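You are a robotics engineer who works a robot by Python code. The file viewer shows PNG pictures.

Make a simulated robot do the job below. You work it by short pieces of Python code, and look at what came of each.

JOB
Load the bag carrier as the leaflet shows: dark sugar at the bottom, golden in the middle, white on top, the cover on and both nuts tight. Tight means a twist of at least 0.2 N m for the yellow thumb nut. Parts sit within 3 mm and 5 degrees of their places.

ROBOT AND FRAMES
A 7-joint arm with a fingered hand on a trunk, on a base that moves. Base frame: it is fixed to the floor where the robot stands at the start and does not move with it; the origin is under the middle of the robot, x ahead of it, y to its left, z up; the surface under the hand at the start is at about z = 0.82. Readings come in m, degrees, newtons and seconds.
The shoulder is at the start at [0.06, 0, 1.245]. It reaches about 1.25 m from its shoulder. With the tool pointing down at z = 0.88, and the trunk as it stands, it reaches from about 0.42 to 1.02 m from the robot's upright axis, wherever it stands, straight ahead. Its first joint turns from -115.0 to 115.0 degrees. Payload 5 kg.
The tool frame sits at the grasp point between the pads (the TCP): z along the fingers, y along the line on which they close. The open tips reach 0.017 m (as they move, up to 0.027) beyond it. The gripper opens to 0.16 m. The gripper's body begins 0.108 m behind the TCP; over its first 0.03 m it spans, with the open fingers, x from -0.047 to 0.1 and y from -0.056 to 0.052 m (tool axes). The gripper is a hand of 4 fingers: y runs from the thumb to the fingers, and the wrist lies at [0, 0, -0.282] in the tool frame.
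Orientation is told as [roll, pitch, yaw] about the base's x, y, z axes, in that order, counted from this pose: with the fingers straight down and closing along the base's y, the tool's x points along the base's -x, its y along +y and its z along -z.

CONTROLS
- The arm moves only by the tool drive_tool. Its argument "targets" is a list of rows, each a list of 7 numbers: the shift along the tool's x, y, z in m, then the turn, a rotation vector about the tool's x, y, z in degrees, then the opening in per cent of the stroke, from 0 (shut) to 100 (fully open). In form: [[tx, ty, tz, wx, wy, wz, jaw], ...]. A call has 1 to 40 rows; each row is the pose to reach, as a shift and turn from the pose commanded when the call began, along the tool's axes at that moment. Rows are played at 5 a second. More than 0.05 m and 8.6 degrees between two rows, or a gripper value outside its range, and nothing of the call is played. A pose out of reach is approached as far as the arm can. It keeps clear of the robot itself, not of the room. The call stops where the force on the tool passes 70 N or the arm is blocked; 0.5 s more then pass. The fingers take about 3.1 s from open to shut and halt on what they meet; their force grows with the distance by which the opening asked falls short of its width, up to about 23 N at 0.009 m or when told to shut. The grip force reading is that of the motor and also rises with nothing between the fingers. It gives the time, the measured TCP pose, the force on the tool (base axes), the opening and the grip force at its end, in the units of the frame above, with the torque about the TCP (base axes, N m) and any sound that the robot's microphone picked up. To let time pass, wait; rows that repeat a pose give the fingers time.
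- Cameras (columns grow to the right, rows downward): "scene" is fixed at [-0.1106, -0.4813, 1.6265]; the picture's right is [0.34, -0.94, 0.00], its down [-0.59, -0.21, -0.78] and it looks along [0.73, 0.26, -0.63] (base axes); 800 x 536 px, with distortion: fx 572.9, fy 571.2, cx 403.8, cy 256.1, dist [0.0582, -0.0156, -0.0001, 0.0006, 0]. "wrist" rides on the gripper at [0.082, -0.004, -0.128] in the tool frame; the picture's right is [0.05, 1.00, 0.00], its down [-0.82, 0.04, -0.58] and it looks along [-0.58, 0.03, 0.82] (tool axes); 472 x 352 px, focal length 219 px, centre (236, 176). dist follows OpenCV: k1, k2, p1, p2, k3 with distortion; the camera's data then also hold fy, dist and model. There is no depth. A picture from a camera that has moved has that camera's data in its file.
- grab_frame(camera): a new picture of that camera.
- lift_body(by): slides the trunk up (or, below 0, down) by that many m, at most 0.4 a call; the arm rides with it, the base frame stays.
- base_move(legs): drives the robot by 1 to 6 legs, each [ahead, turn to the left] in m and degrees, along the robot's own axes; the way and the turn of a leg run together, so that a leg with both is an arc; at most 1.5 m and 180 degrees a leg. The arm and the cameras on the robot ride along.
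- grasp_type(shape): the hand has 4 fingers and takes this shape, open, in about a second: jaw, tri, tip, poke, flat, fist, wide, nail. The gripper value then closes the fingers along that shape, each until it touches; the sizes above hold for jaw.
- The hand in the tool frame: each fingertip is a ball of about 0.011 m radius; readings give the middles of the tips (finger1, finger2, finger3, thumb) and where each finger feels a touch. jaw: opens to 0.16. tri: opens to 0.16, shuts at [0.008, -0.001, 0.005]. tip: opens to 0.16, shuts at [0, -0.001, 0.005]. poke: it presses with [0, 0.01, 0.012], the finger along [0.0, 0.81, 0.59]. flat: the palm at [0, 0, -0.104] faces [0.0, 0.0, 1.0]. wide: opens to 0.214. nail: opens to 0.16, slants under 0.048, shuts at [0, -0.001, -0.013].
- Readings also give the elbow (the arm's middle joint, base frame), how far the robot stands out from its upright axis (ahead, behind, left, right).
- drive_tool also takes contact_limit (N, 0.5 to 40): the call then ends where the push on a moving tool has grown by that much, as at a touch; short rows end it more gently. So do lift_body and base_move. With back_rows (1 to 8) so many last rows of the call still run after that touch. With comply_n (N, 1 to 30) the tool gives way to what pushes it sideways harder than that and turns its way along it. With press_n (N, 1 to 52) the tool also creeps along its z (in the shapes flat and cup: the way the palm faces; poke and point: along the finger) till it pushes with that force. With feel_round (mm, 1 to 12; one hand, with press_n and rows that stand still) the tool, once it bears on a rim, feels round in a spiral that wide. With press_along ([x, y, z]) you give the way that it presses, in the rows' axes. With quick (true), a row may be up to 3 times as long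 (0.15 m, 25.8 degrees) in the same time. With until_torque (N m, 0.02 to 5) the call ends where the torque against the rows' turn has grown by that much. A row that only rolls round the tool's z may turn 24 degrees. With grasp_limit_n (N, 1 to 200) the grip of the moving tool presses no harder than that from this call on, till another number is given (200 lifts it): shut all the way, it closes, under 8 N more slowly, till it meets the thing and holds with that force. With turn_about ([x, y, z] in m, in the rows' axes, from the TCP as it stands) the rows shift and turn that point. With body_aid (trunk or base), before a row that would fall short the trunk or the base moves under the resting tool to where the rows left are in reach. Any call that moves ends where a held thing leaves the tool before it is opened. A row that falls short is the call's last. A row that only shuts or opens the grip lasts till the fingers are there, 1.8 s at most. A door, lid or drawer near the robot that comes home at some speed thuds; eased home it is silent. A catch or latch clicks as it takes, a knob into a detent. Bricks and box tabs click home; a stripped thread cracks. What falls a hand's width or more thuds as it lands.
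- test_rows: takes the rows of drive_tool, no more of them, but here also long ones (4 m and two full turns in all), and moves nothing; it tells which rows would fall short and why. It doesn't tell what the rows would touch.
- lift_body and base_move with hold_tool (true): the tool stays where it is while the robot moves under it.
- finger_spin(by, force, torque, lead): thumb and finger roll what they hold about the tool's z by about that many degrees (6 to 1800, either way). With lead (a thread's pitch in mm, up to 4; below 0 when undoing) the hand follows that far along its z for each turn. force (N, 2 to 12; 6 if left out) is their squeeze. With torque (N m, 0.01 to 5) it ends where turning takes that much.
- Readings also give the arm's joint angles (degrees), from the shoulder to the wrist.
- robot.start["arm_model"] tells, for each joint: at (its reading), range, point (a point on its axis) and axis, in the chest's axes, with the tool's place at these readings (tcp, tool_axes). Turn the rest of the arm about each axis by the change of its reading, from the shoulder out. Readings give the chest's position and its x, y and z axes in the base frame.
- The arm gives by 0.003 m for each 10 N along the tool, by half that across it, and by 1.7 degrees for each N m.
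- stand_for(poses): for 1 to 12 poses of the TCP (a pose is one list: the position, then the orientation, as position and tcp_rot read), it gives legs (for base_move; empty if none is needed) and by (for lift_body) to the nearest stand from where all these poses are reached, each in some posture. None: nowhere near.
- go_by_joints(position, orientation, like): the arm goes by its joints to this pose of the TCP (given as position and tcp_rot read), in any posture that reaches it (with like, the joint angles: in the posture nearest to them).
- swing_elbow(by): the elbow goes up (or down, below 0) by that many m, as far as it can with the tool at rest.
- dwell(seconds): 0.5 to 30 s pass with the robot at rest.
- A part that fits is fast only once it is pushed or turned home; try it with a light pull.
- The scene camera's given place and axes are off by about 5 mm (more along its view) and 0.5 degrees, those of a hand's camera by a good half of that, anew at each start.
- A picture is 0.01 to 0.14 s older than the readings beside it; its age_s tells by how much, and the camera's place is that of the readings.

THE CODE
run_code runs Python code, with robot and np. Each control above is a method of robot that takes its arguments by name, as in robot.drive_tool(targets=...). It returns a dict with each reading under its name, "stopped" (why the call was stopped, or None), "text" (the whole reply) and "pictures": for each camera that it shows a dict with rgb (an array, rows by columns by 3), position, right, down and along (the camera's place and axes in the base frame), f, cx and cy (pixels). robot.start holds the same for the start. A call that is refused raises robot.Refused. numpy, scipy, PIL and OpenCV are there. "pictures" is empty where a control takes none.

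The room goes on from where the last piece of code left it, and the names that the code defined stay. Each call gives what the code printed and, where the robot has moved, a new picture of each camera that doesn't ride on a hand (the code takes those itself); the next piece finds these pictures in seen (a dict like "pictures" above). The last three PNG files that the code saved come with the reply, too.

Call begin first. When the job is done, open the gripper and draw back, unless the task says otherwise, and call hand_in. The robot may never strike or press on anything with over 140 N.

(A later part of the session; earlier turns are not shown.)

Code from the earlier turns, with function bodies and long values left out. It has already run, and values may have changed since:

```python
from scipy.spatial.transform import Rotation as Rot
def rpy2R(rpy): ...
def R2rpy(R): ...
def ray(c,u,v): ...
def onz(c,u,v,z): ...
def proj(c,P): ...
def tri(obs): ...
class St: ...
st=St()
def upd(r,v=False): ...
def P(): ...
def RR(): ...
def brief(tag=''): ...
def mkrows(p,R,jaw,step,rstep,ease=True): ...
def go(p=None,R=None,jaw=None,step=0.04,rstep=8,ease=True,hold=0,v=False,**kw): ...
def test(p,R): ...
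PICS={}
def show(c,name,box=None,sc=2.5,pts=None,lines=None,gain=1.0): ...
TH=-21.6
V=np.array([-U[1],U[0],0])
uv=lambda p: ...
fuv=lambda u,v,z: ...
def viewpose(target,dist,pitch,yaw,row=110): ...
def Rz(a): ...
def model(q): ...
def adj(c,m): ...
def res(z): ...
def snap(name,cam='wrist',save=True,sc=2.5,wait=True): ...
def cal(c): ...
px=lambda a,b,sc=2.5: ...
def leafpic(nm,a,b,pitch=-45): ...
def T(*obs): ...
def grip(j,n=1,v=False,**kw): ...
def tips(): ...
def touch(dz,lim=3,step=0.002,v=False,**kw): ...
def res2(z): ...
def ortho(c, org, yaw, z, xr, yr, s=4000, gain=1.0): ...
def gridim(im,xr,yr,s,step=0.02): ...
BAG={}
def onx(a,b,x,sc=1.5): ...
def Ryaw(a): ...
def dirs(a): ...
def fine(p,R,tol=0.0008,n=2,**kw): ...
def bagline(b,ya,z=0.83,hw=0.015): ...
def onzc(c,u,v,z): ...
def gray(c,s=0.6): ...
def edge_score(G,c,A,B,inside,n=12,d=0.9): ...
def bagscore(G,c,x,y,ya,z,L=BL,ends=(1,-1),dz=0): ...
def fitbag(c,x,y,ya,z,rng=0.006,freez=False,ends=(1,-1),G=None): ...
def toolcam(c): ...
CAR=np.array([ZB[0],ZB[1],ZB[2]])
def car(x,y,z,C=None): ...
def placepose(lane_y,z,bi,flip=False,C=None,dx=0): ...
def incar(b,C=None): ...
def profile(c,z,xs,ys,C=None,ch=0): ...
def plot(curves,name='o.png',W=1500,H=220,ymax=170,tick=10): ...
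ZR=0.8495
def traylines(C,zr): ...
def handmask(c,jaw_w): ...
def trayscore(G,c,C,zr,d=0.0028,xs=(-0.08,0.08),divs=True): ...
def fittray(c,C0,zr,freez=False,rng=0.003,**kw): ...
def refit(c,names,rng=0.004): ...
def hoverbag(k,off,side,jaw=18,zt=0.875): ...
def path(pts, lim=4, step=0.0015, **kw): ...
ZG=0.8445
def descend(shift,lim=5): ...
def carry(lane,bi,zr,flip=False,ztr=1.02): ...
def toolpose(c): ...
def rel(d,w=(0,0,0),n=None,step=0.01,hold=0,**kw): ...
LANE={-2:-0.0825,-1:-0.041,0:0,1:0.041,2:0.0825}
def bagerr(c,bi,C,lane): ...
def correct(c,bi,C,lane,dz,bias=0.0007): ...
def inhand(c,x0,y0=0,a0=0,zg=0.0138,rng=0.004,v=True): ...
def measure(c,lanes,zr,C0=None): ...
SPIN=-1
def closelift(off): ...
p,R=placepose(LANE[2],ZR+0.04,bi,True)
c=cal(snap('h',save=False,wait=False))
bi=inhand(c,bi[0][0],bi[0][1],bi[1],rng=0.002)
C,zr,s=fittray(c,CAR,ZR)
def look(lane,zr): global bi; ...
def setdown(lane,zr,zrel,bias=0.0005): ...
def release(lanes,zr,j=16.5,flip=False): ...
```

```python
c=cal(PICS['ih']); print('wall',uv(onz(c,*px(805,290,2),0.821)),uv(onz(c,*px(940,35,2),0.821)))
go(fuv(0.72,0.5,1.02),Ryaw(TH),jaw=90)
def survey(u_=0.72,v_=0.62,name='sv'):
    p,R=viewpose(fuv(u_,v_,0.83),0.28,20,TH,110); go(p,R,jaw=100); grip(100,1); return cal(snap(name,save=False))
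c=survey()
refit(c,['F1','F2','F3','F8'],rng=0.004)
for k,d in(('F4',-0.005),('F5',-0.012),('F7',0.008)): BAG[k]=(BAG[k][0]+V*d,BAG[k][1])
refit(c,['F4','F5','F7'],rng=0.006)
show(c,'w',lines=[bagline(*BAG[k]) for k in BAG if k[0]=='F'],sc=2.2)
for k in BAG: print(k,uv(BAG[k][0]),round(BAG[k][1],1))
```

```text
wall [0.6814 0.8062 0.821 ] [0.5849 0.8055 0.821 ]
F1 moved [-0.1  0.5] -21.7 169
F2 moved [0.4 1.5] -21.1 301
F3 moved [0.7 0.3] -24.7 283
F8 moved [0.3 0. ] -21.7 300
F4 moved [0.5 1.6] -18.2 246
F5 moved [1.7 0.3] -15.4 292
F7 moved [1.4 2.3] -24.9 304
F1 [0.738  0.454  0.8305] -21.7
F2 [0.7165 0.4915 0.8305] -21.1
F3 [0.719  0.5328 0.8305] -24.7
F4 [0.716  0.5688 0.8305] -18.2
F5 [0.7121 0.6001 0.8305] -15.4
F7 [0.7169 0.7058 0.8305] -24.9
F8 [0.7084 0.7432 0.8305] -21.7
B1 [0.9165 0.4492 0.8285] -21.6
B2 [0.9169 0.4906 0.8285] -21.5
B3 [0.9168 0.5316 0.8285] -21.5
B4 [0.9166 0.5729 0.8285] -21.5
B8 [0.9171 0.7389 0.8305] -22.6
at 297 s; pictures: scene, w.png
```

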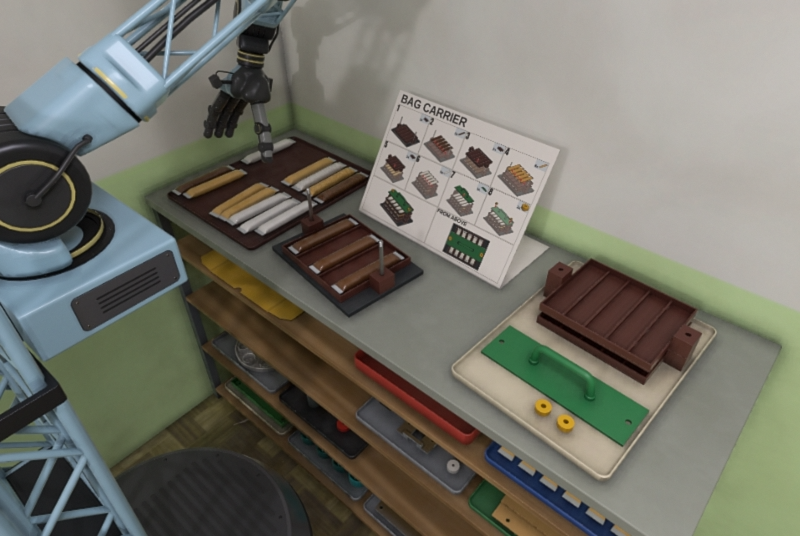

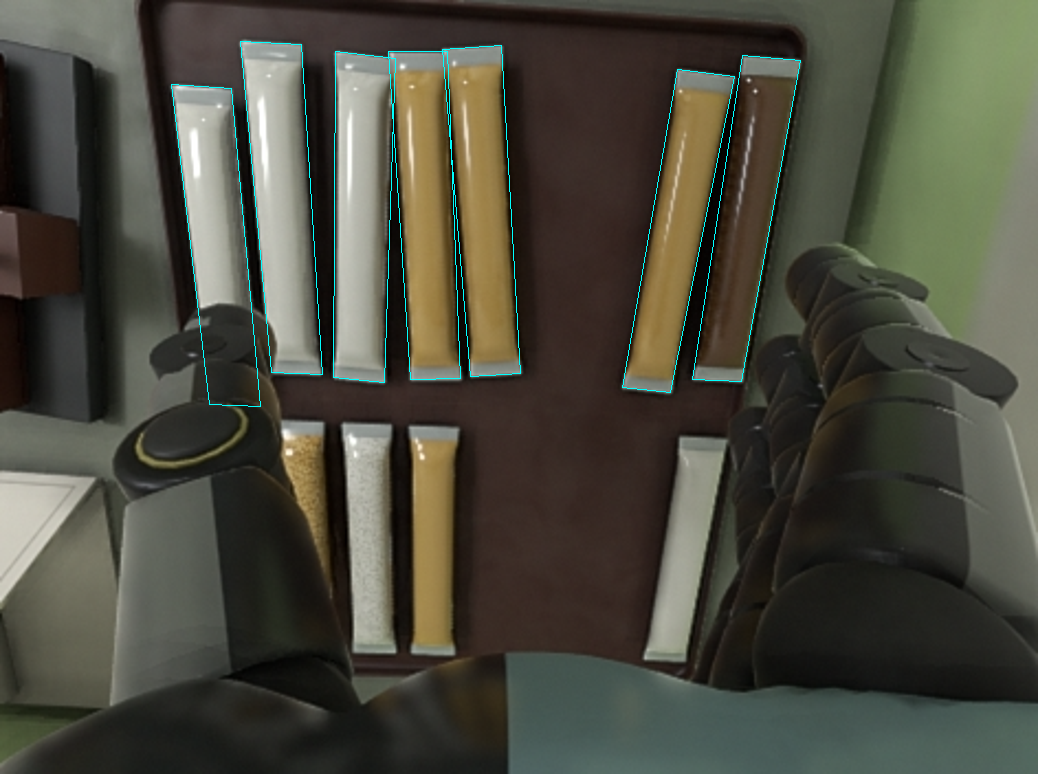

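```python
go(fuv(0.72,0.62,0.96),Ryaw(TH),jaw=18); grip(18,1)
BAG['F7']=(BAG['F7'][0],-23.0)
c=hoverbag('F7',0.0,-0.007); print(uv(P()),uv(st.r['elbow']))
descend(-0.012)
r=path([-V*0.024+[0,0,0.001]],5); print(r['stopped'],uv(P()))
go(P()+V*0.002+[0,0,0.04],step=0.015)
b,ya=BAG['F8']; ex,ey=dirs(ya)
Rr=Rz(ya)@rpy2R([8,0,0]); print('tool z',uv(Rr[:,2]))
p=b-ex*0.027-ey*0.006; p[2]=0.875
go(p,Rr,step=0.01); c=cal(snap('hv',save=False)); print(uv(P())); print([uv(t) for t in tips()@RR().T+P()])
BAG['F7']=(BAG['F7'][0]-V*0.034,-22); 
show(c,'w',lines=[bagline(*BAG[k]) for k in('F7','F8')],sc=2)
```

```text
OFF by [-0.0005 -0.0003  0.0043]
time_s: 300.2
position: [0.9231, 0.3856, 0.9193]
tcp_rot: [-0.1, 0.0, -23.2]
wrist_force: [-0.8, 0.8, -0.8]
wrist_torque: [0.0, 0.0, -0.03]
grip_width: 0.0286
finger_force: 0.1
shape: jaw
fingertips: [[0.0301, 0.0249, 0.0064], [0.0002, 0.0247, 0.0074], [-0.0308, 0.025, 0.0082], [0.0004, -0.027, 0.0048]]
joint angles: [-4.8, 55.8, 48.2, 107.3, -59.1, 46.2, -1.8]
elbow: [0.7415, 0.0855, 1.5018]
joints allow a turn about the tool's z of: [270.0, -180.0]
trunk travel left (down, up): [-0.601, 0.389]
robot x, y, heading: [0.2656, 0.198, -21.3]
stands out: [0.607, 0.31, 0.487, 0.35]
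chest position: [0.2654, 0.1997, 1.2461]
chest axes: [[0.9328, -0.3604, 0.0001], [0.3604, 0.9328, -0.0002], [0.0, 0.0002, 1.0]]
OFF by [ 0.0009  0.0001 -0.0051]
time_s: 301.1
position: [0.9245, 0.386, 0.8699]
tcp_rot: [-0.3, -0.1, -22.8]
wrist_force: [0.9, -1.1, -0.9]
wrist_torque: [-0.03, -0.01, 0.02]
grip_width: 0.0281
finger_force: 0.2
shape: jaw
fingertips: [[0.0301, 0.0249, 0.0064], [0.0002, 0.0247, 0.0074], [-0.0308, 0.025, 0.0082], [0.0004, -0.027, 0.0048]]
joint angles: [-6.7, 59.5, 45.4, 106.5, -63.0, 43.7, 0.3]
elbow: [0.76, 0.0965, 1.4726]
joints allow a turn about the tool's z of: [270.0, -180.0]
trunk travel left (down, up): [-0.601, 0.389]
robot x, y, heading: [0.2656, 0.198, -21.3]
stands out: [0.615, 0.31, 0.488, 0.35]
chest position: [0.2655, 0.1999, 1.2461]
chest axes: [[0.9329, -0.3602, 0.0], [0.3602, 0.9329, -0.0004], [0.0002, 0.0004, 1.0]]
[0.7162 0.6983 0.8759] [0.6701 0.3655 1.4777]
desc stopped in row 10: the force on the tool changed by as much as was asked; the commanded pose now lies on the row's line, as far along as the tool got 0.854 [0.4, -0.1, -0.1] [[0.0309, 0.0183, 0.0146], None, None, None]
None [0.7175 0.6713 0.8554]
tool z [ 0.0004  0.1392 -0.9903]
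[0.68   0.7374 0.8741]
[array([0.6509, 0.7627, 0.8721]), array([0.6803, 0.7633, 0.871 ]), array([0.7109, 0.7632, 0.8694]), array([0.6794, 0.7114, 0.8655])]
at 315 s; pictures: scene, w.png
```

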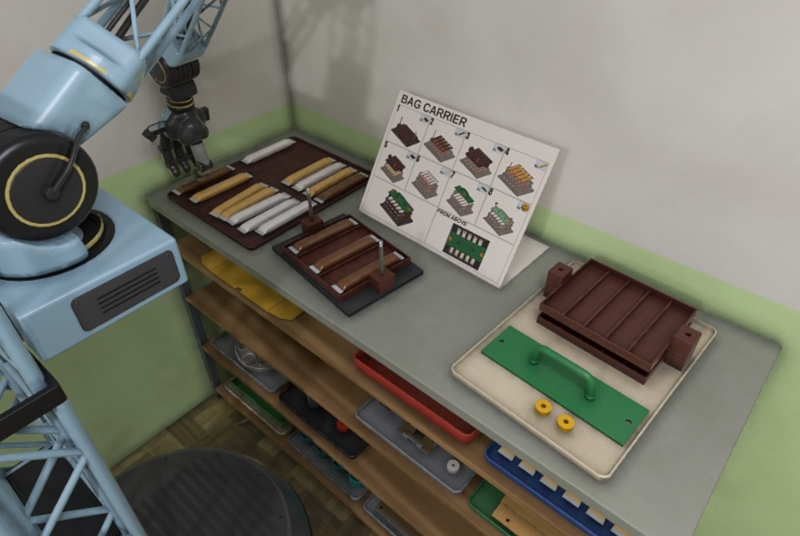

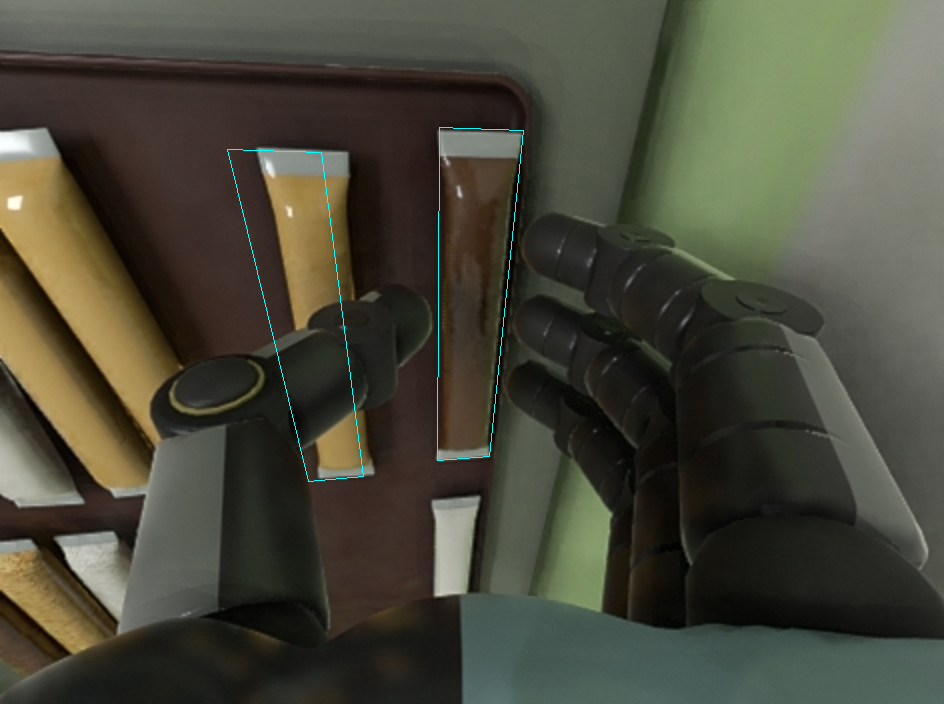

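```python
_go=go
def go(p=None,R=None,jaw=None,step=0.04,rstep=8,ease=True,hold=2,v=False,**kw):
    if p is None: p=P()
    if R is None: R=RR()
    if jaw is None: jaw=st.jaw
    st.jaw=jaw
    rows=mkrows(p,R,jaw,step,rstep,ease); rows+=[rows[-1]]*hold
    if len(rows)>40:
        pm=(P()+np.array(p))/2; Rm=RR()@Rot.from_rotvec(Rot.from_matrix(RR().T@R).as_rotvec()/2).as_matrix()
        r=go(pm,Rm,jaw,step,rstep,ease,1,v,**kw)
        if r.get('stopped'): return r
        return go(p,R,jaw,step,rstep,ease,hold,v,**kw)
    r=upd(robot.drive_tool(targets=rows,**kw),v)
    if 'contact_limit' not in kw and 'press_n' not in kw and np.linalg.norm(P()-p)>0.006:
        print('OFF by',P()-p,[l for l in r['text'].split('\n') if 'reach' in l or 'stop' in l])
        if np.linalg.norm(P()-p)>0.015: raise RuntimeError('move fell short')
    return r
z0=P()[2]
r=path([[0,0,0.853-z0],-V*0.006+[0,0,0.849-z0],-V*0.013+[0,0,0.849-z0]],5); print(r['stopped'],uv(P()),r['wrist_force'],r.get('touch'))
if not r['stopped']:
    r=go(P()+[0,0,0.001],Ryaw(ya),rstep=2,contact_limit=5); print(uv(P()),r['wrist_force'],r.get('touch'))
    r=path([[0,0,ZG-P()[2]]],5); print(r['stopped'],uv(P()),r['wrist_force'],r.get('touch'))
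if P()[2]<0.847: bi,c=closelift(0.027)
else: snap('w',sc=2)
```

```text
None [0.6793 0.7228 0.851 ] [0.1, -0.5, -0.3] None
[0.6808 0.7228 0.8525] [0.0, 0.0, 0.0] None
None [0.6785 0.7224 0.8435] [-0.2, -0.1, 0.7] [None, [0.001, 0.0236, 0.018], None, [0.0007, -0.0313, 0.0201]]
w 0.0207 6.6 [[0.0298, 0.013, 0.0074], [0.0003, 0.0129, 0.0096], [-0.0298, 0.012, 0.0081], [0.0001, -0.0143, 0.007]]
inhand x,y,yaw,slope,zg [-30.5  -1.3   0.5   0.   13.9] 222
0.0206
at 328 s; pictures: scene, w0.png
```

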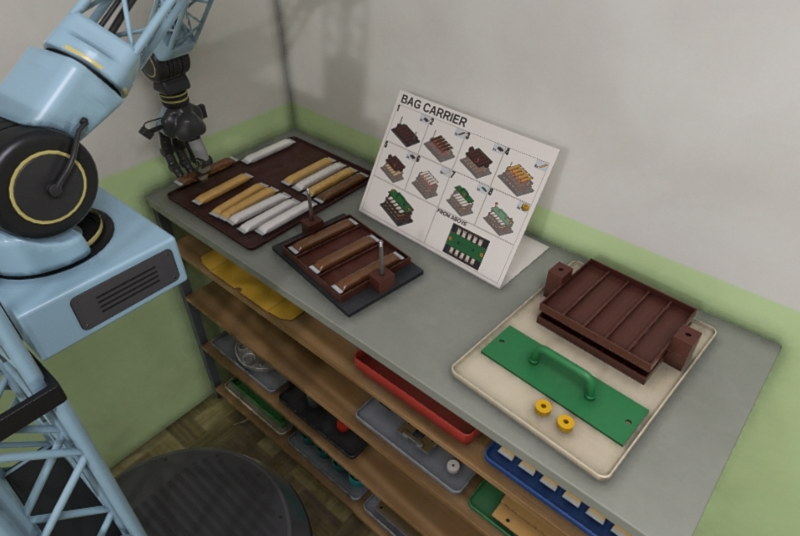

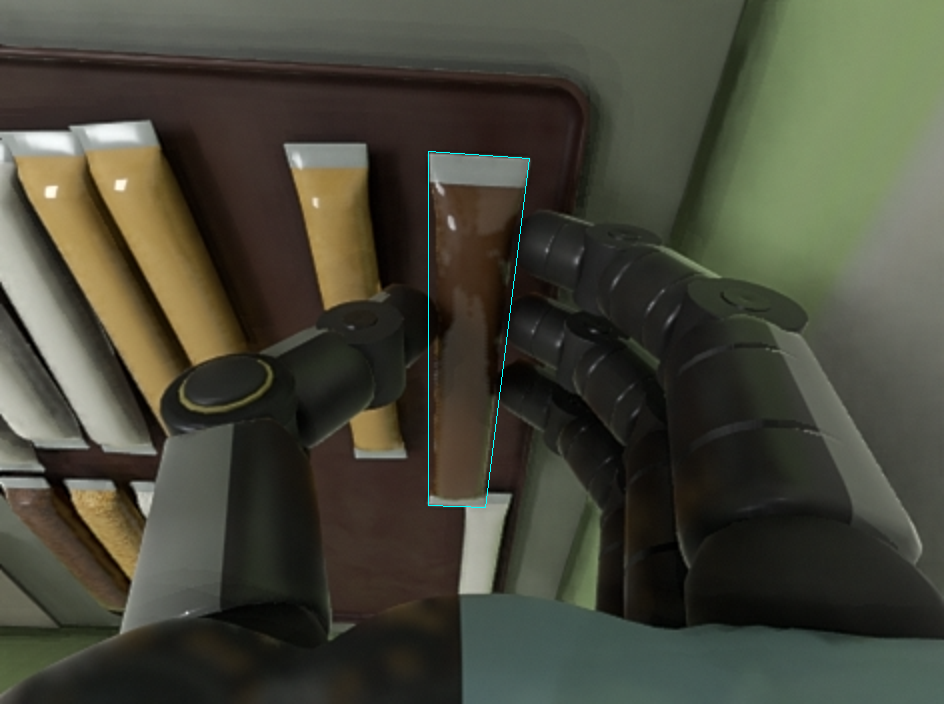

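```python
del BAG['F8']; ZG=0.8452
BAG['F7']=(BAG['F7'][0]+V*0.003,-20); refit(c,['F7'],rng=0.006); print(uv(BAG['F7'][0]))
BIAS=np.array([-0.0012,0.0003,0])
def correct(c,bi,C,lane,dz):
    e,pt,Rt,b=bagerr(c,bi,C,lane)
    tgt=car(0,LANE[lane],b[2]+dz,C)+Rt@BIAS
    Rn=Rz(-e[3])@Rt; pn=tgt-Rn@bi[0]
    return rel(Rt.T@(pn-pt),Rot.from_matrix(Rt.T@Rn).as_rotvec(degrees=True),step=0.006,hold=1)
def setdown(lane,zr,zrel):
    c,C,e=look(lane,zr)
    if abs(e[0])>5 or abs(e[1])>5: print('too far off'); show(c,'w',lines=traylines(C,zr),sc=2); return False
    correct(c,bi,C,lane,zr+zrel+0.004-toolpose(c)[0][2])
    r=rel([0,0,0.004],step=0.001,contact_limit=3)
    if r['stopped']: rel([0,0,-0.001])
    for i in range(3):
        c,C,e=look(lane,zr); bb=Rz(-C[2])@toolpose(c)[1]@BIAS*1000
        if abs(e[0]-bb[0])<0.8 and abs(e[1]-bb[1])<0.8 and abs(e[3])<0.8: break
        if abs(e[0])>5 or abs(e[1])>4: print('too far off'); show(c,'w',lines=traylines(C,zr),sc=2); return False
        if i<2: correct(c,bi,C,lane,0)
    print('release at',P()[2]); return True
def carry(lane,bi,zr,flip=False,ztr=1.02):
    go([P()[0],P()[1],P()[2]+0.06],hold=1); go(fuv(0.72,0.50,ztr),Ryaw(-25),hold=1)
    p,R=placepose(LANE[lane],zr+0.04,bi,flip)
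    if flip: go(car(0,0.03,ztr),Ryaw(-25+SPIN*90),hold=1)
    go([p[0],p[1],ztr],R); go(p,R,step=0.025)
carry(-1,bi,ZR)
if setdown(-1,ZR,0.020): release([-2,-1,0,2],ZR)
```

```text
F7 moved [-0.1 -4.2] -18.8 299
[0.7167 0.6707 0.8305]
inhand x,y,yaw,slope,zg [-30.6  -1.7   0.8  -0.2  13.7] 219
tray [-0.4  0.8  0.2 23.8] bag err [ 2.  -1.  -0.3] F [-0.01, 0.1, -0.7]
inhand x,y,yaw,slope,zg [-30.6  -1.8   0.8  -0.1  13.8] 344
tray [-0.5  0.9 -0.  25.9] bag err [0.7 1.5 0.2] F [0.0, 0.06, 0.25]
inhand x,y,yaw,slope,zg [-30.6  -1.8   0.8  -0.1  13.8] 321
tray [-0.1  0.2  0.  25.2] bag err [ 1.8 -0.1 -0.3] F [0.03, -0.01, -0.34]
release at 0.8689
open 0.0235 None
tray [ -0.8  -0.9 849.5   0.1  45.6]
lane -2 dx,dy,yaw [-0.8 -2.6  1.7] score 405.0
lane -1 dx,dy,yaw [-1.2 -0.3 -0.1] score 394.6
lane 0 dx,dy,yaw [-0.8  1.4 -1.1] score 373.3
lane 2 dx,dy,yaw [ 1.9 -1.   0.1] score 350.2
at 348 s; pictures: scene, w.png
```

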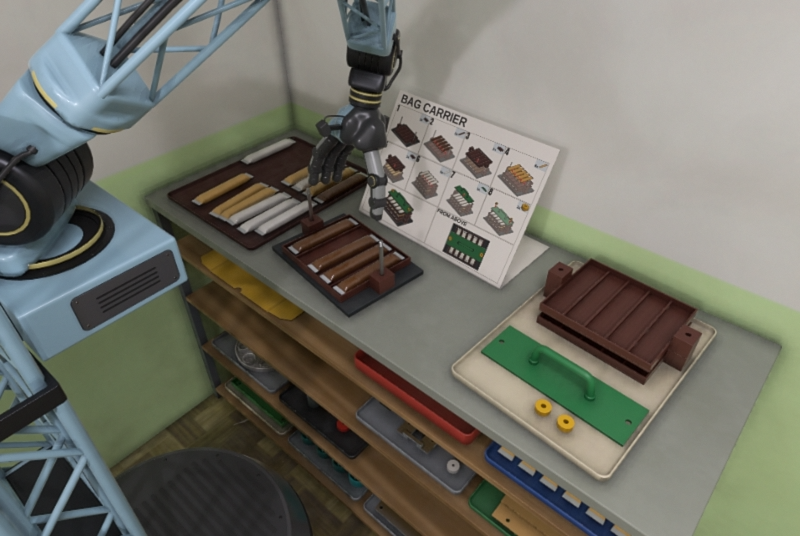

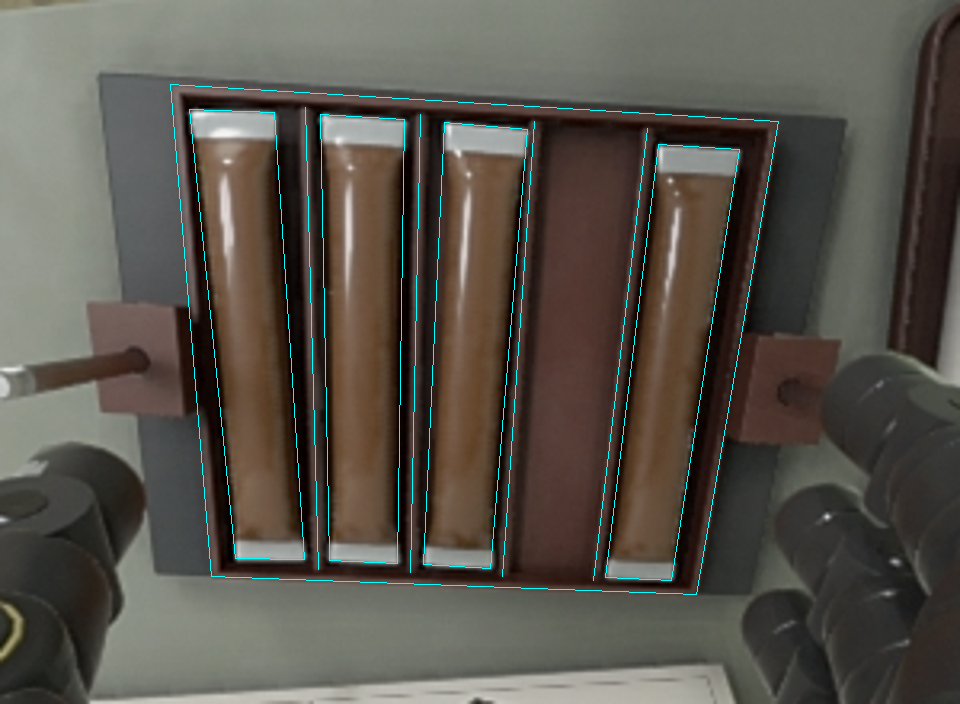

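```python
c=hoverbag('B1',0.0,0.0,jaw=16.5); refit(c,['B1','B2']); print(uv(P()),st.r['fingertips'])
show(c,'w',lines=[bagline(*BAG[k]) for k in('B1','B2')],sc=2)
go([P()[0],P()[1],0.863]); z0=P()[2]
r=path([[0,0,0.856-z0],V*0.005+[0,0,0.851-z0],V*0.011+[0,0,0.8505-z0],V*0.013+[0,0,ZG-z0]],5); print(r['stopped'],uv(P()),r['wrist_force'],r.get('touch'))
if P()[2]<0.8475: bi,c=closelift(0.0)
else: snap('w0',sc=2)
```

```text
B1 moved [1.5 1. ] -21.7 277
B2 moved [1.2 0.4] -21.7 203
[0.916  0.4488 0.8744] [[0.0301, 0.0238, 0.0063], [-0.0002, 0.0246, 0.0057], [-0.0306, 0.0226, 0.0067], [0.0003, -0.0254, 0.003]]
None [0.9166 0.4635 0.8457] [-0.9, -0.5, 1.9] [[0.0303, 0.0374, 0.0061], [-0.0001, 0.0368, 0.007], None, None]
w 0.0217 7.5 [[0.0297, 0.0116, 0.0082], [0.0004, 0.0118, 0.0081], [-0.0316, 0.0127, 0.0083], [0.0006, -0.0127, 0.007]]
inhand x,y,yaw,slope,zg [-0.9 -0.9 -1.4  0.1 16.2] 254
0.0215
at 366 s; pictures: scene, w.png, w0.png
```

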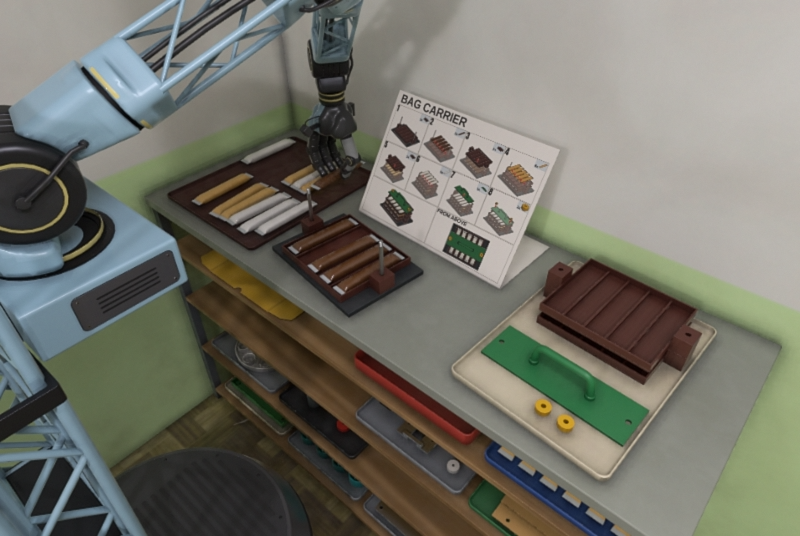

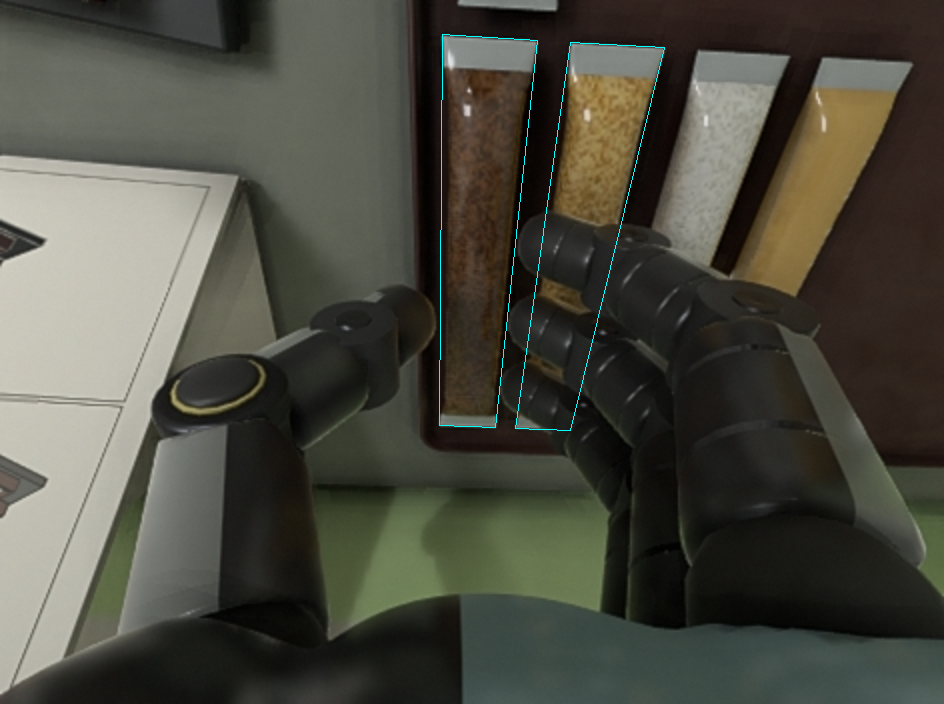

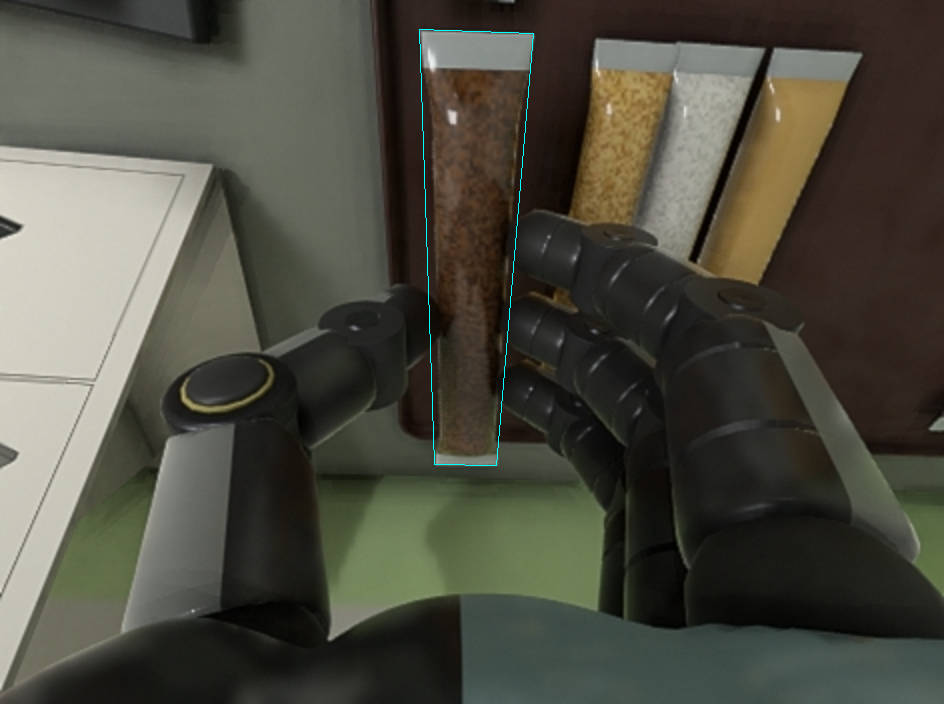

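```python
del BAG['B1']
BIAS=np.array([-0.0006,0.0003,0])
carry(1,bi,ZR)
if setdown(1,ZR,0.0245): release([-2,-1,0,1,2],ZR)
```

```text
inhand x,y,yaw,slope,zg [-0.9 -1.  -1.4 -0.5 16.3] 314
tray [ 1.4  0.9 -0.2 25.6] bag err [-1.4 -0.8  0.3] F [0.14, -0.43, -0.27]
inhand x,y,yaw,slope,zg [-1.  -1.1 -0.9  0.1 16.4] 300
tray [ 1.9  2.   0.2 23.2] bag err [-0.  -0.2 -0.6] F [0.09, 0.02, 0.08]
release at 0.8742
open 0.0247 None
tray [ -0.6   1.  849.5   0.   46.5]
lane -2 dx,dy,yaw [-0.5 -2.7  1.7] score 405.1
lane -1 dx,dy,yaw [-1.  -0.3 -0.1] score 400.8
lane 0 dx,dy,yaw [-0.7  1.6 -0.9] score 381.4
lane 1 dx,dy,yaw [ 2.1  0.3 -0.1] score 358.5
lane 2 dx,dy,yaw [ 2.  -0.7  0.2] score 339.7
at 384 s; pictures: scene, w.png
```

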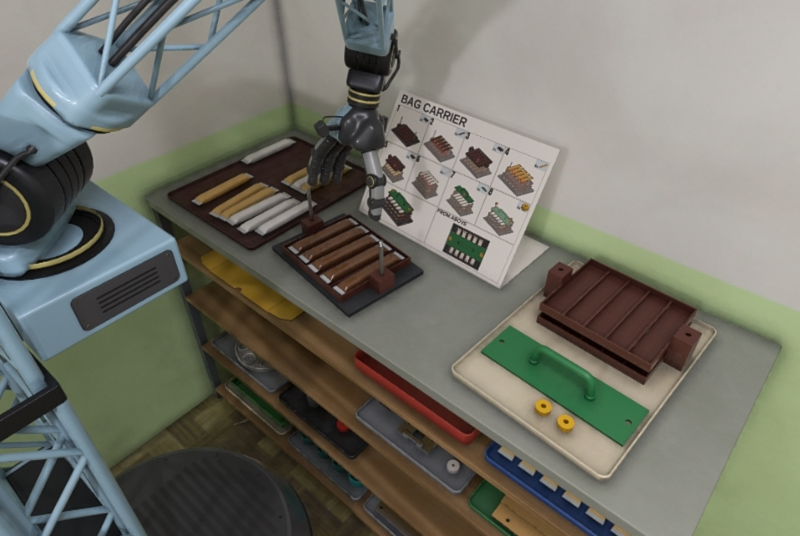

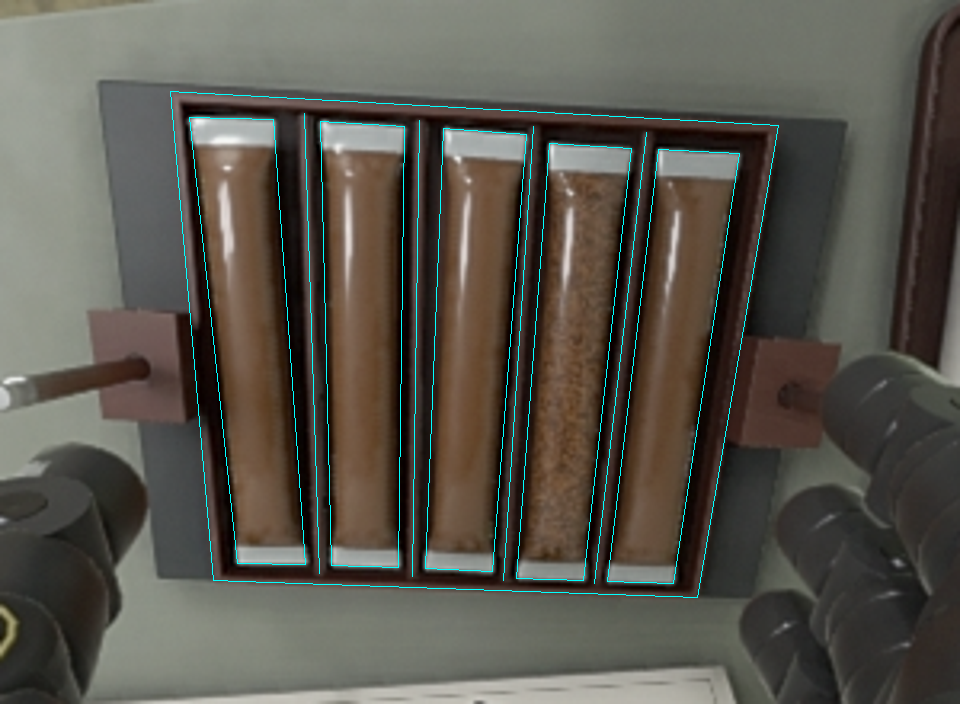

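```python
ERR={}
def measure(c,lanes,zr,C0=None):
    C,_,s=fittray(c,CAR if C0 is None else C0,zr); G=gray(c); L=traylines(C,zr); print('tray',incar((np.array([C[0],C[1],zr]),C[2],s)))
    for l in lanes:
        q=car(0,LANE[l],0,C); b=fitbag(c,q[0],q[1],C[2],zr-0.005,rng=0.004,G=G); e=incar(b,C); e[1]-=LANE[l]*1000; ERR[l]=e[[0,1,3]]; print('lane',l,'dx,dy,yaw',e[[0,1,3]],'score',e[4]); L.append(bagline(b[0],b[1],b[0][2]))
    return L
_=measure(cal(PICS['m']),[-2,-1,0,1,2],ZR)
go(car(-0.01,0,1.02),Ryaw(CAR[2]-90))
upd(robot.grasp_type(shape='tip')); grip(44,1); grip(44,2); print(st.r['fingertips'])
l=-2; e=ERR[l]
p=car(e[0]/1000,LANE[l]+e[1]/1000,0.90); R=Ryaw(CAR[2]+e[2]-90)
go([p[0],p[1],1.0],R); r=go(p,R,step=0.02,contact_limit=4); brief()
c=cal(snap('w',sc=2)); show(seen['scene'] if False else snap('s',cam='scene',save=False,wait=False),'s1',box=(260,130,460,320),sc=4.5)
```

```text
tray [ -0.6   1.  849.5   0.   46.5]
lane -2 dx,dy,yaw [-0.5 -2.7  1.7] score 405.1
lane -1 dx,dy,yaw [-1.  -0.3 -0.1] score 400.8
lane 0 dx,dy,yaw [-0.7  1.6 -0.9] score 381.4
lane 1 dx,dy,yaw [ 2.1  0.3 -0.1] score 358.5
lane 2 dx,dy,yaw [ 2.  -0.7  0.2] score 339.7
[[0.0299, 0.1251, -0.0152], [0.0, 0.0439, 0.0063], [-0.0304, 0.1208, -0.0121], [0.0, -0.0493, 0.004]]
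 t 398.1 p [0.7161, -0.1168, 0.9005] rot [0.2, -0.1, -117.7] F [0.1, -0.5, 0.1] T [0.0, 0.02, 0.0] w 0.0705 ff 0.1
at 399 s; pictures: scene, w.png, s1.png
```

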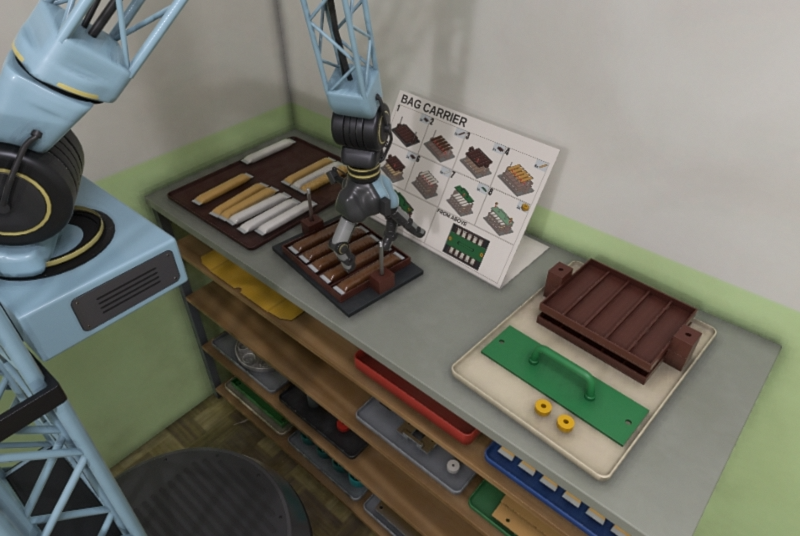

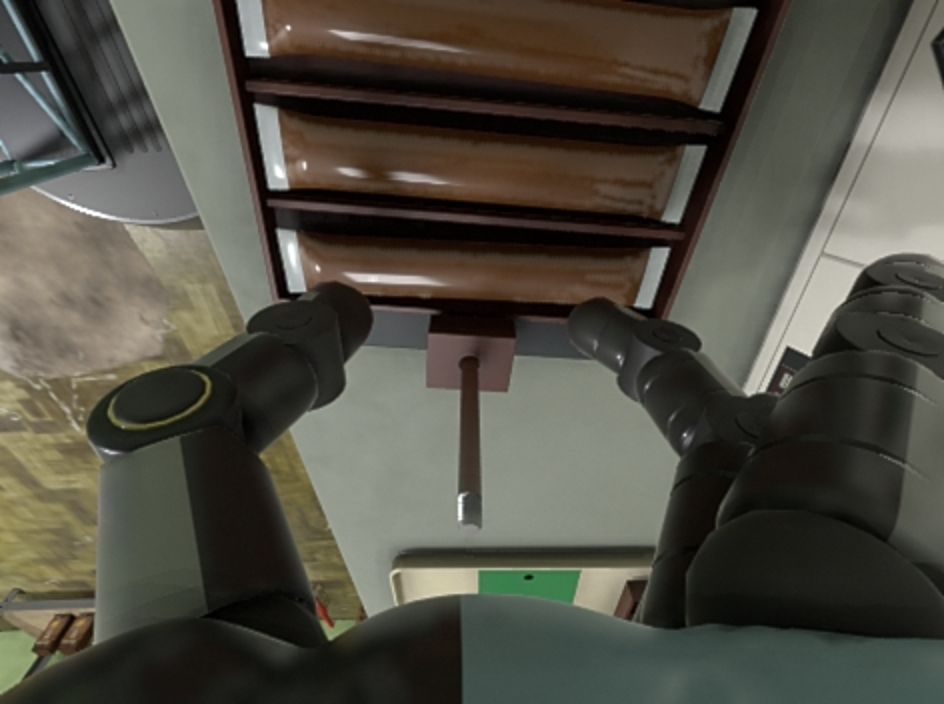

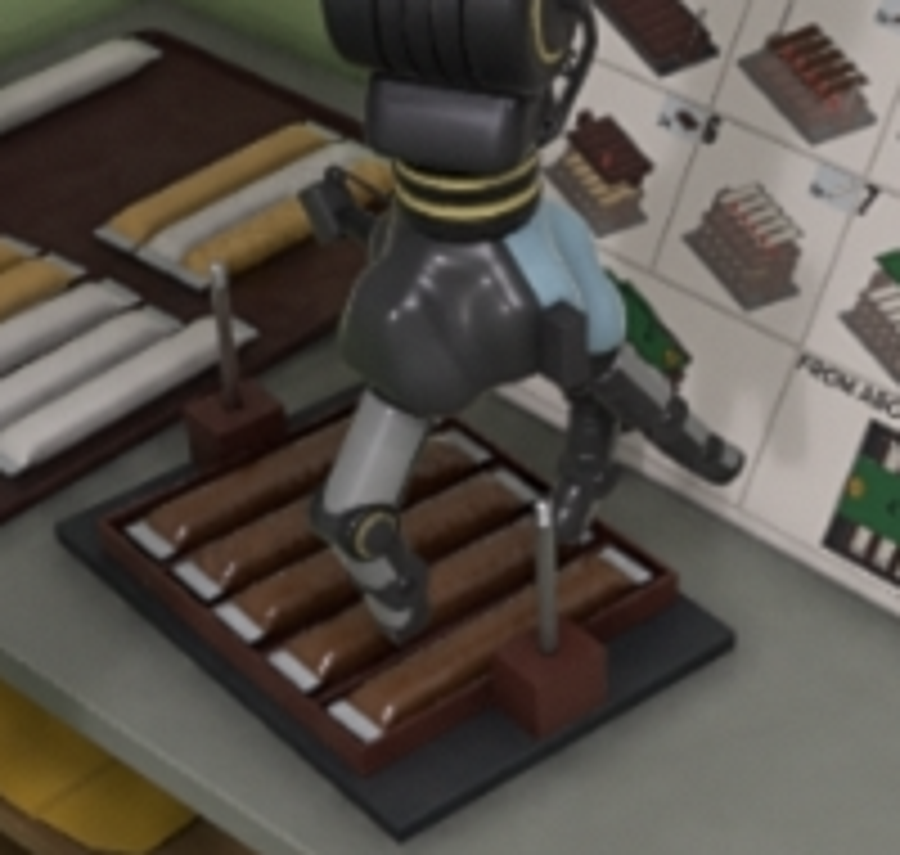

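```python
def drag(l,e,zr,gain=1.0):
    go([P()[0],P()[1],zr+0.032])
    r=touch(0.018,2.5,0.001); zt=P()[2]
    if not r['stopped']: print('no touch'); return
    rel([0,0,0.0009],hold=1); upd(robot.dwell(seconds=0.5)); print('touch z',zt,'F',st.r['mean force'],st.r.get('touch'))
    d=RR().T@(Rz(CAR[2])@np.array([-e[0],-e[1],0]))/1000*gain; d[2]=0
    rel(d,[0,0,e[2]*gain],n=4,hold=1)
    rel([0,0,-0.004],n=2); rel([0,0,-0.02],n=2,hold=1)
drag(-2,ERR[-2],ZR)
c=cal(snap('n',save=False)); L=measure(c,[-2,-1],ZR); show(c,'w',lines=L,sc=2)
```

```text
touch z 0.8786 F [-0.6, 0.19, 2.54] [None, [0.0004, 0.0456, 0.0187], None, None]
tray [  1.9  -1.  849.5   0.1  15.3]
lane -2 dx,dy,yaw [-2.2 -2.5  1.8] score 413.6
lane -1 dx,dy,yaw [-3.1 -0.7 -0.2] score 381.6
at 406 s; pictures: scene, w.png
```

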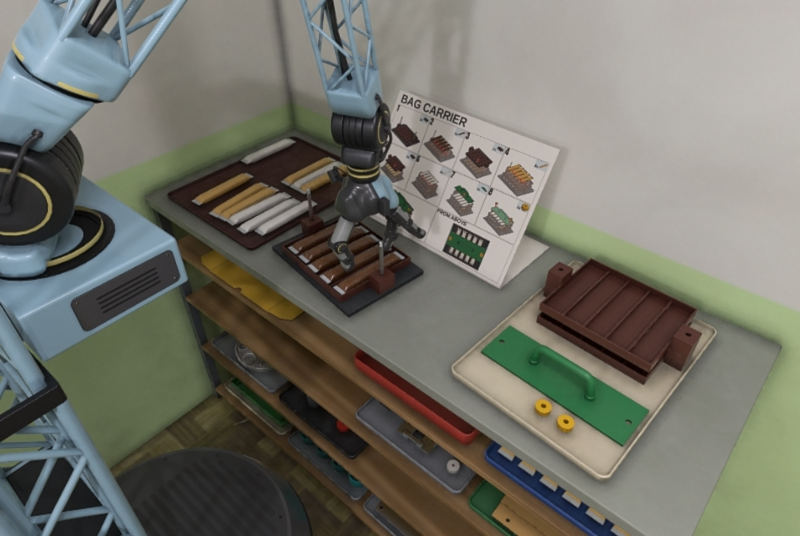

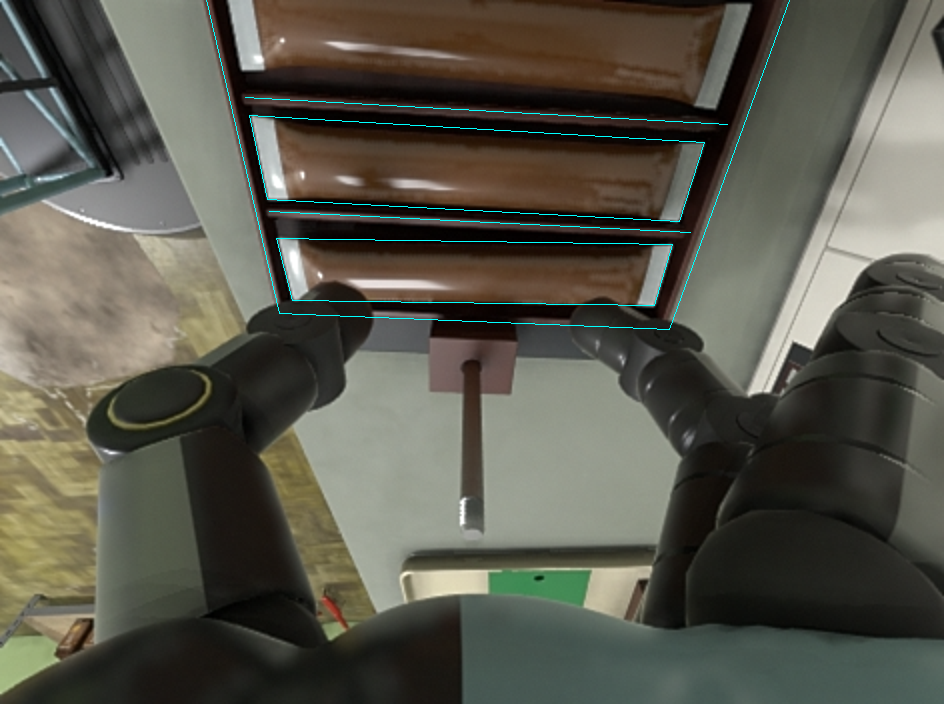

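```python
def relerr(c,l,ref,zr):
    G=gray(c); out={}
    for k in(l,ref):
        e=ERR[k]; q=car(e[0]/1000,LANE[k]+e[1]/1000,0); b=fitbag(c,q[0],q[1],CAR[2]+e[2],zr-0.005,rng=0.004,G=G); ee=incar(b); ee[1]-=LANE[k]*1000; out[k]=ee[[0,1,3]]
    return out[l]-out[ref]+ERR[ref]
print(relerr(c,-2,-1,ZR))
e=ERR[-2]; p=car(0.002+e[0]/1000,LANE[-2]+e[1]/1000,ZR+0.036); R=Rz(CAR[2]+e[2]-90)@rpy2R([1.0,0,0])
go(p,R,step=0.01)
r=touch(0.018,3,0.001); print(P()[2],r.get('touch'))
rel([0,0,0.0015],hold=1)
c=cal(snap('n',save=False)); print('F',st.r['mean force'],st.r.get('touch')); e=relerr(c,-2,-1,ZR); print(e)
for i in range(2):
    d=RR().T@(Rz(CAR[2])@np.array([-e[0],-e[1],0]))/1000; d[2]=0
    rel(d,[0,0,e[2]],n=4,hold=1)
    c=cal(snap('n',save=False)); print('F',st.r['mean force'],st.r.get('touch')); e=relerr(c,-2,-1,ZR); print(e)
    if np.hypot(e[0],e[1])<0.8: break
show(c,'w0',sc=2)
rel([0,0,-0.005],n=3); rel([0,0,-0.02],n=2,hold=1)
c=cal(snap('n',save=False)); print(relerr(c,-2,-1,ZR))
```

```text
[-2.1 -2.5  1.8]
0.8775 [None, None, None, [0.0008, -0.0535, 0.0188]]
F [-0.36, 0.4, 3.12] [None, [0.0001, 0.0462, 0.0191], None, [0.0012, -0.0539, 0.0185]]
[-1.9 -2.3  1.7]
F [-0.81, -0.08, 5.93] [None, [-0.0014, 0.0461, 0.0192], None, [-0.0034, -0.054, 0.018]]
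[-1.  -0.9  1.3]
F [-0.54, -1.27, 5.09] [None, None, None, [-0.0046, -0.0538, 0.0174]]
[-0.7 -0.   1.2]
[-0.6 -0.   1.2]
at 417 s; pictures: scene, w0.png
```

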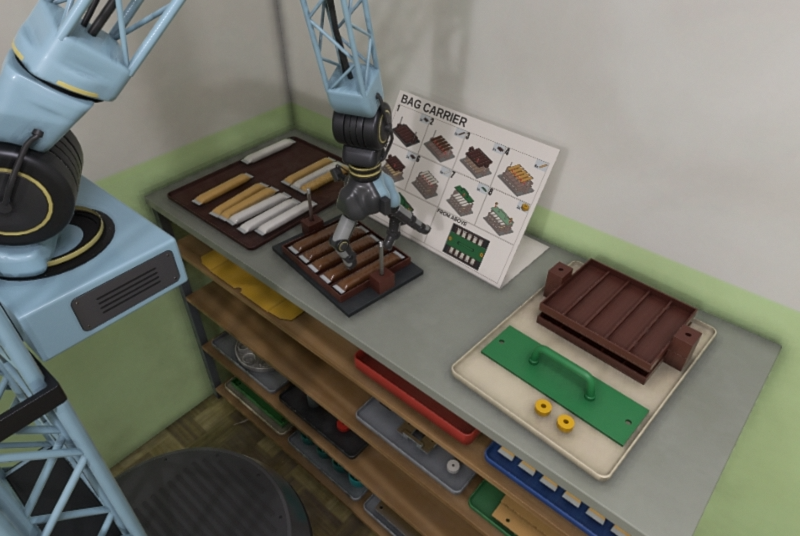

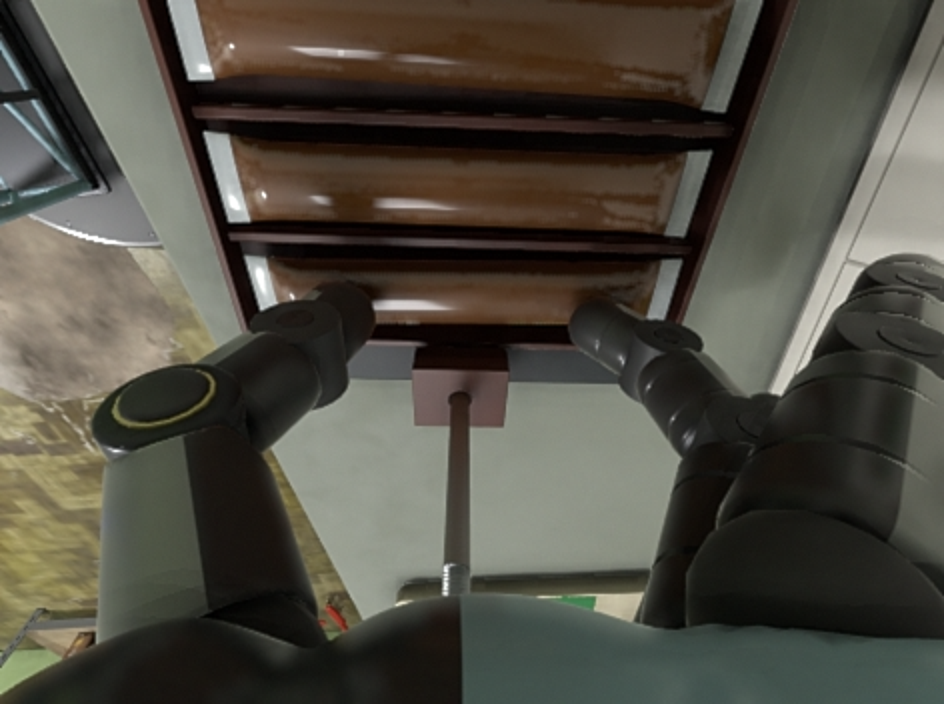

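```python
def mview(zr,lanes=(-2,-1,0,1,2),sh=True):
    zt=max(zr+0.135,0.995)
    if P()[2]<zt-0.01: go([P()[0],P()[1],zt],step=0.03)
    go(car(0.02,0,zt),Rz(CAR[2])@rpy2R([0,15,0]),jaw=90); grip(90,1)
    c=cal(snap('m',save=False)); L=measure(c,lanes,zr)
    if sh: show(c,'w',box=(90,0,390,220),sc=3.2,lines=L,gain=1.2)
def nudge(l,ref,zr):
    e=ERR[l]; p=car(0.002+e[0]/1000,LANE[l]+e[1]/1000,zr+0.036); R=Rz(CAR[2]+e[2]-90)@rpy2R([0.7,0,0])
    if P()[2]>zr+0.1: go([p[0],p[1],max(zr+0.14,0.995)],R,jaw=44); grip(44,1)
    else: go([p[0],p[1],zr+0.05],R,step=0.02)
    go(p,R,step=0.02)
    c=cal(snap('n',save=False)); off=ERR[l]-relerr(c,l,ref,zr); print('lane',l,'view bias',off)
    if np.abs(off[:2]).max()>1.5: print('odd view'); off=off*0
    r=touch(0.016,3,0.001); 
    if not r['stopped']: print('no touch'); return
    rel([0,0,0.0012],hold=1)
    for i in range(4):
        c=cal(snap('n',save=False)); e=relerr(c,l,ref,zr)+off; print(' F',st.r['mean force'],e)
        if np.hypot(e[0],e[1])<0.6 or i==3 or np.hypot(e[0],e[1])>5: break
        d=RR().T@(Rz(CAR[2])@np.array([-e[0],-e[1],0]))/1000*1.1; d[2]=0.0003*np.clip(4-st.r['mean force'][2],-2,2)
        rel(d,[0,0,e[2]*0.7],n=3,hold=1)
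    rel([0,0,-0.005],n=3); rel([0,0,-0.02],n=2,hold=1); ERR[l]=e
mview(ZR)
```

```text
tray [ -0.2   0.5 849.5  -0.   46.6]
lane -2 dx,dy,yaw [1.3 0.  1.2] score 384.8
lane -1 dx,dy,yaw [-1.1 -0.3 -0. ] score 403.3
lane 0 dx,dy,yaw [-0.8  1.4 -1.1] score 384.0
lane 1 dx,dy,yaw [ 1.9  0.4 -0. ] score 368.6
lane 2 dx,dy,yaw [ 1.9 -0.9  0.1] score 352.4
at 423 s; pictures: scene, w.png
```

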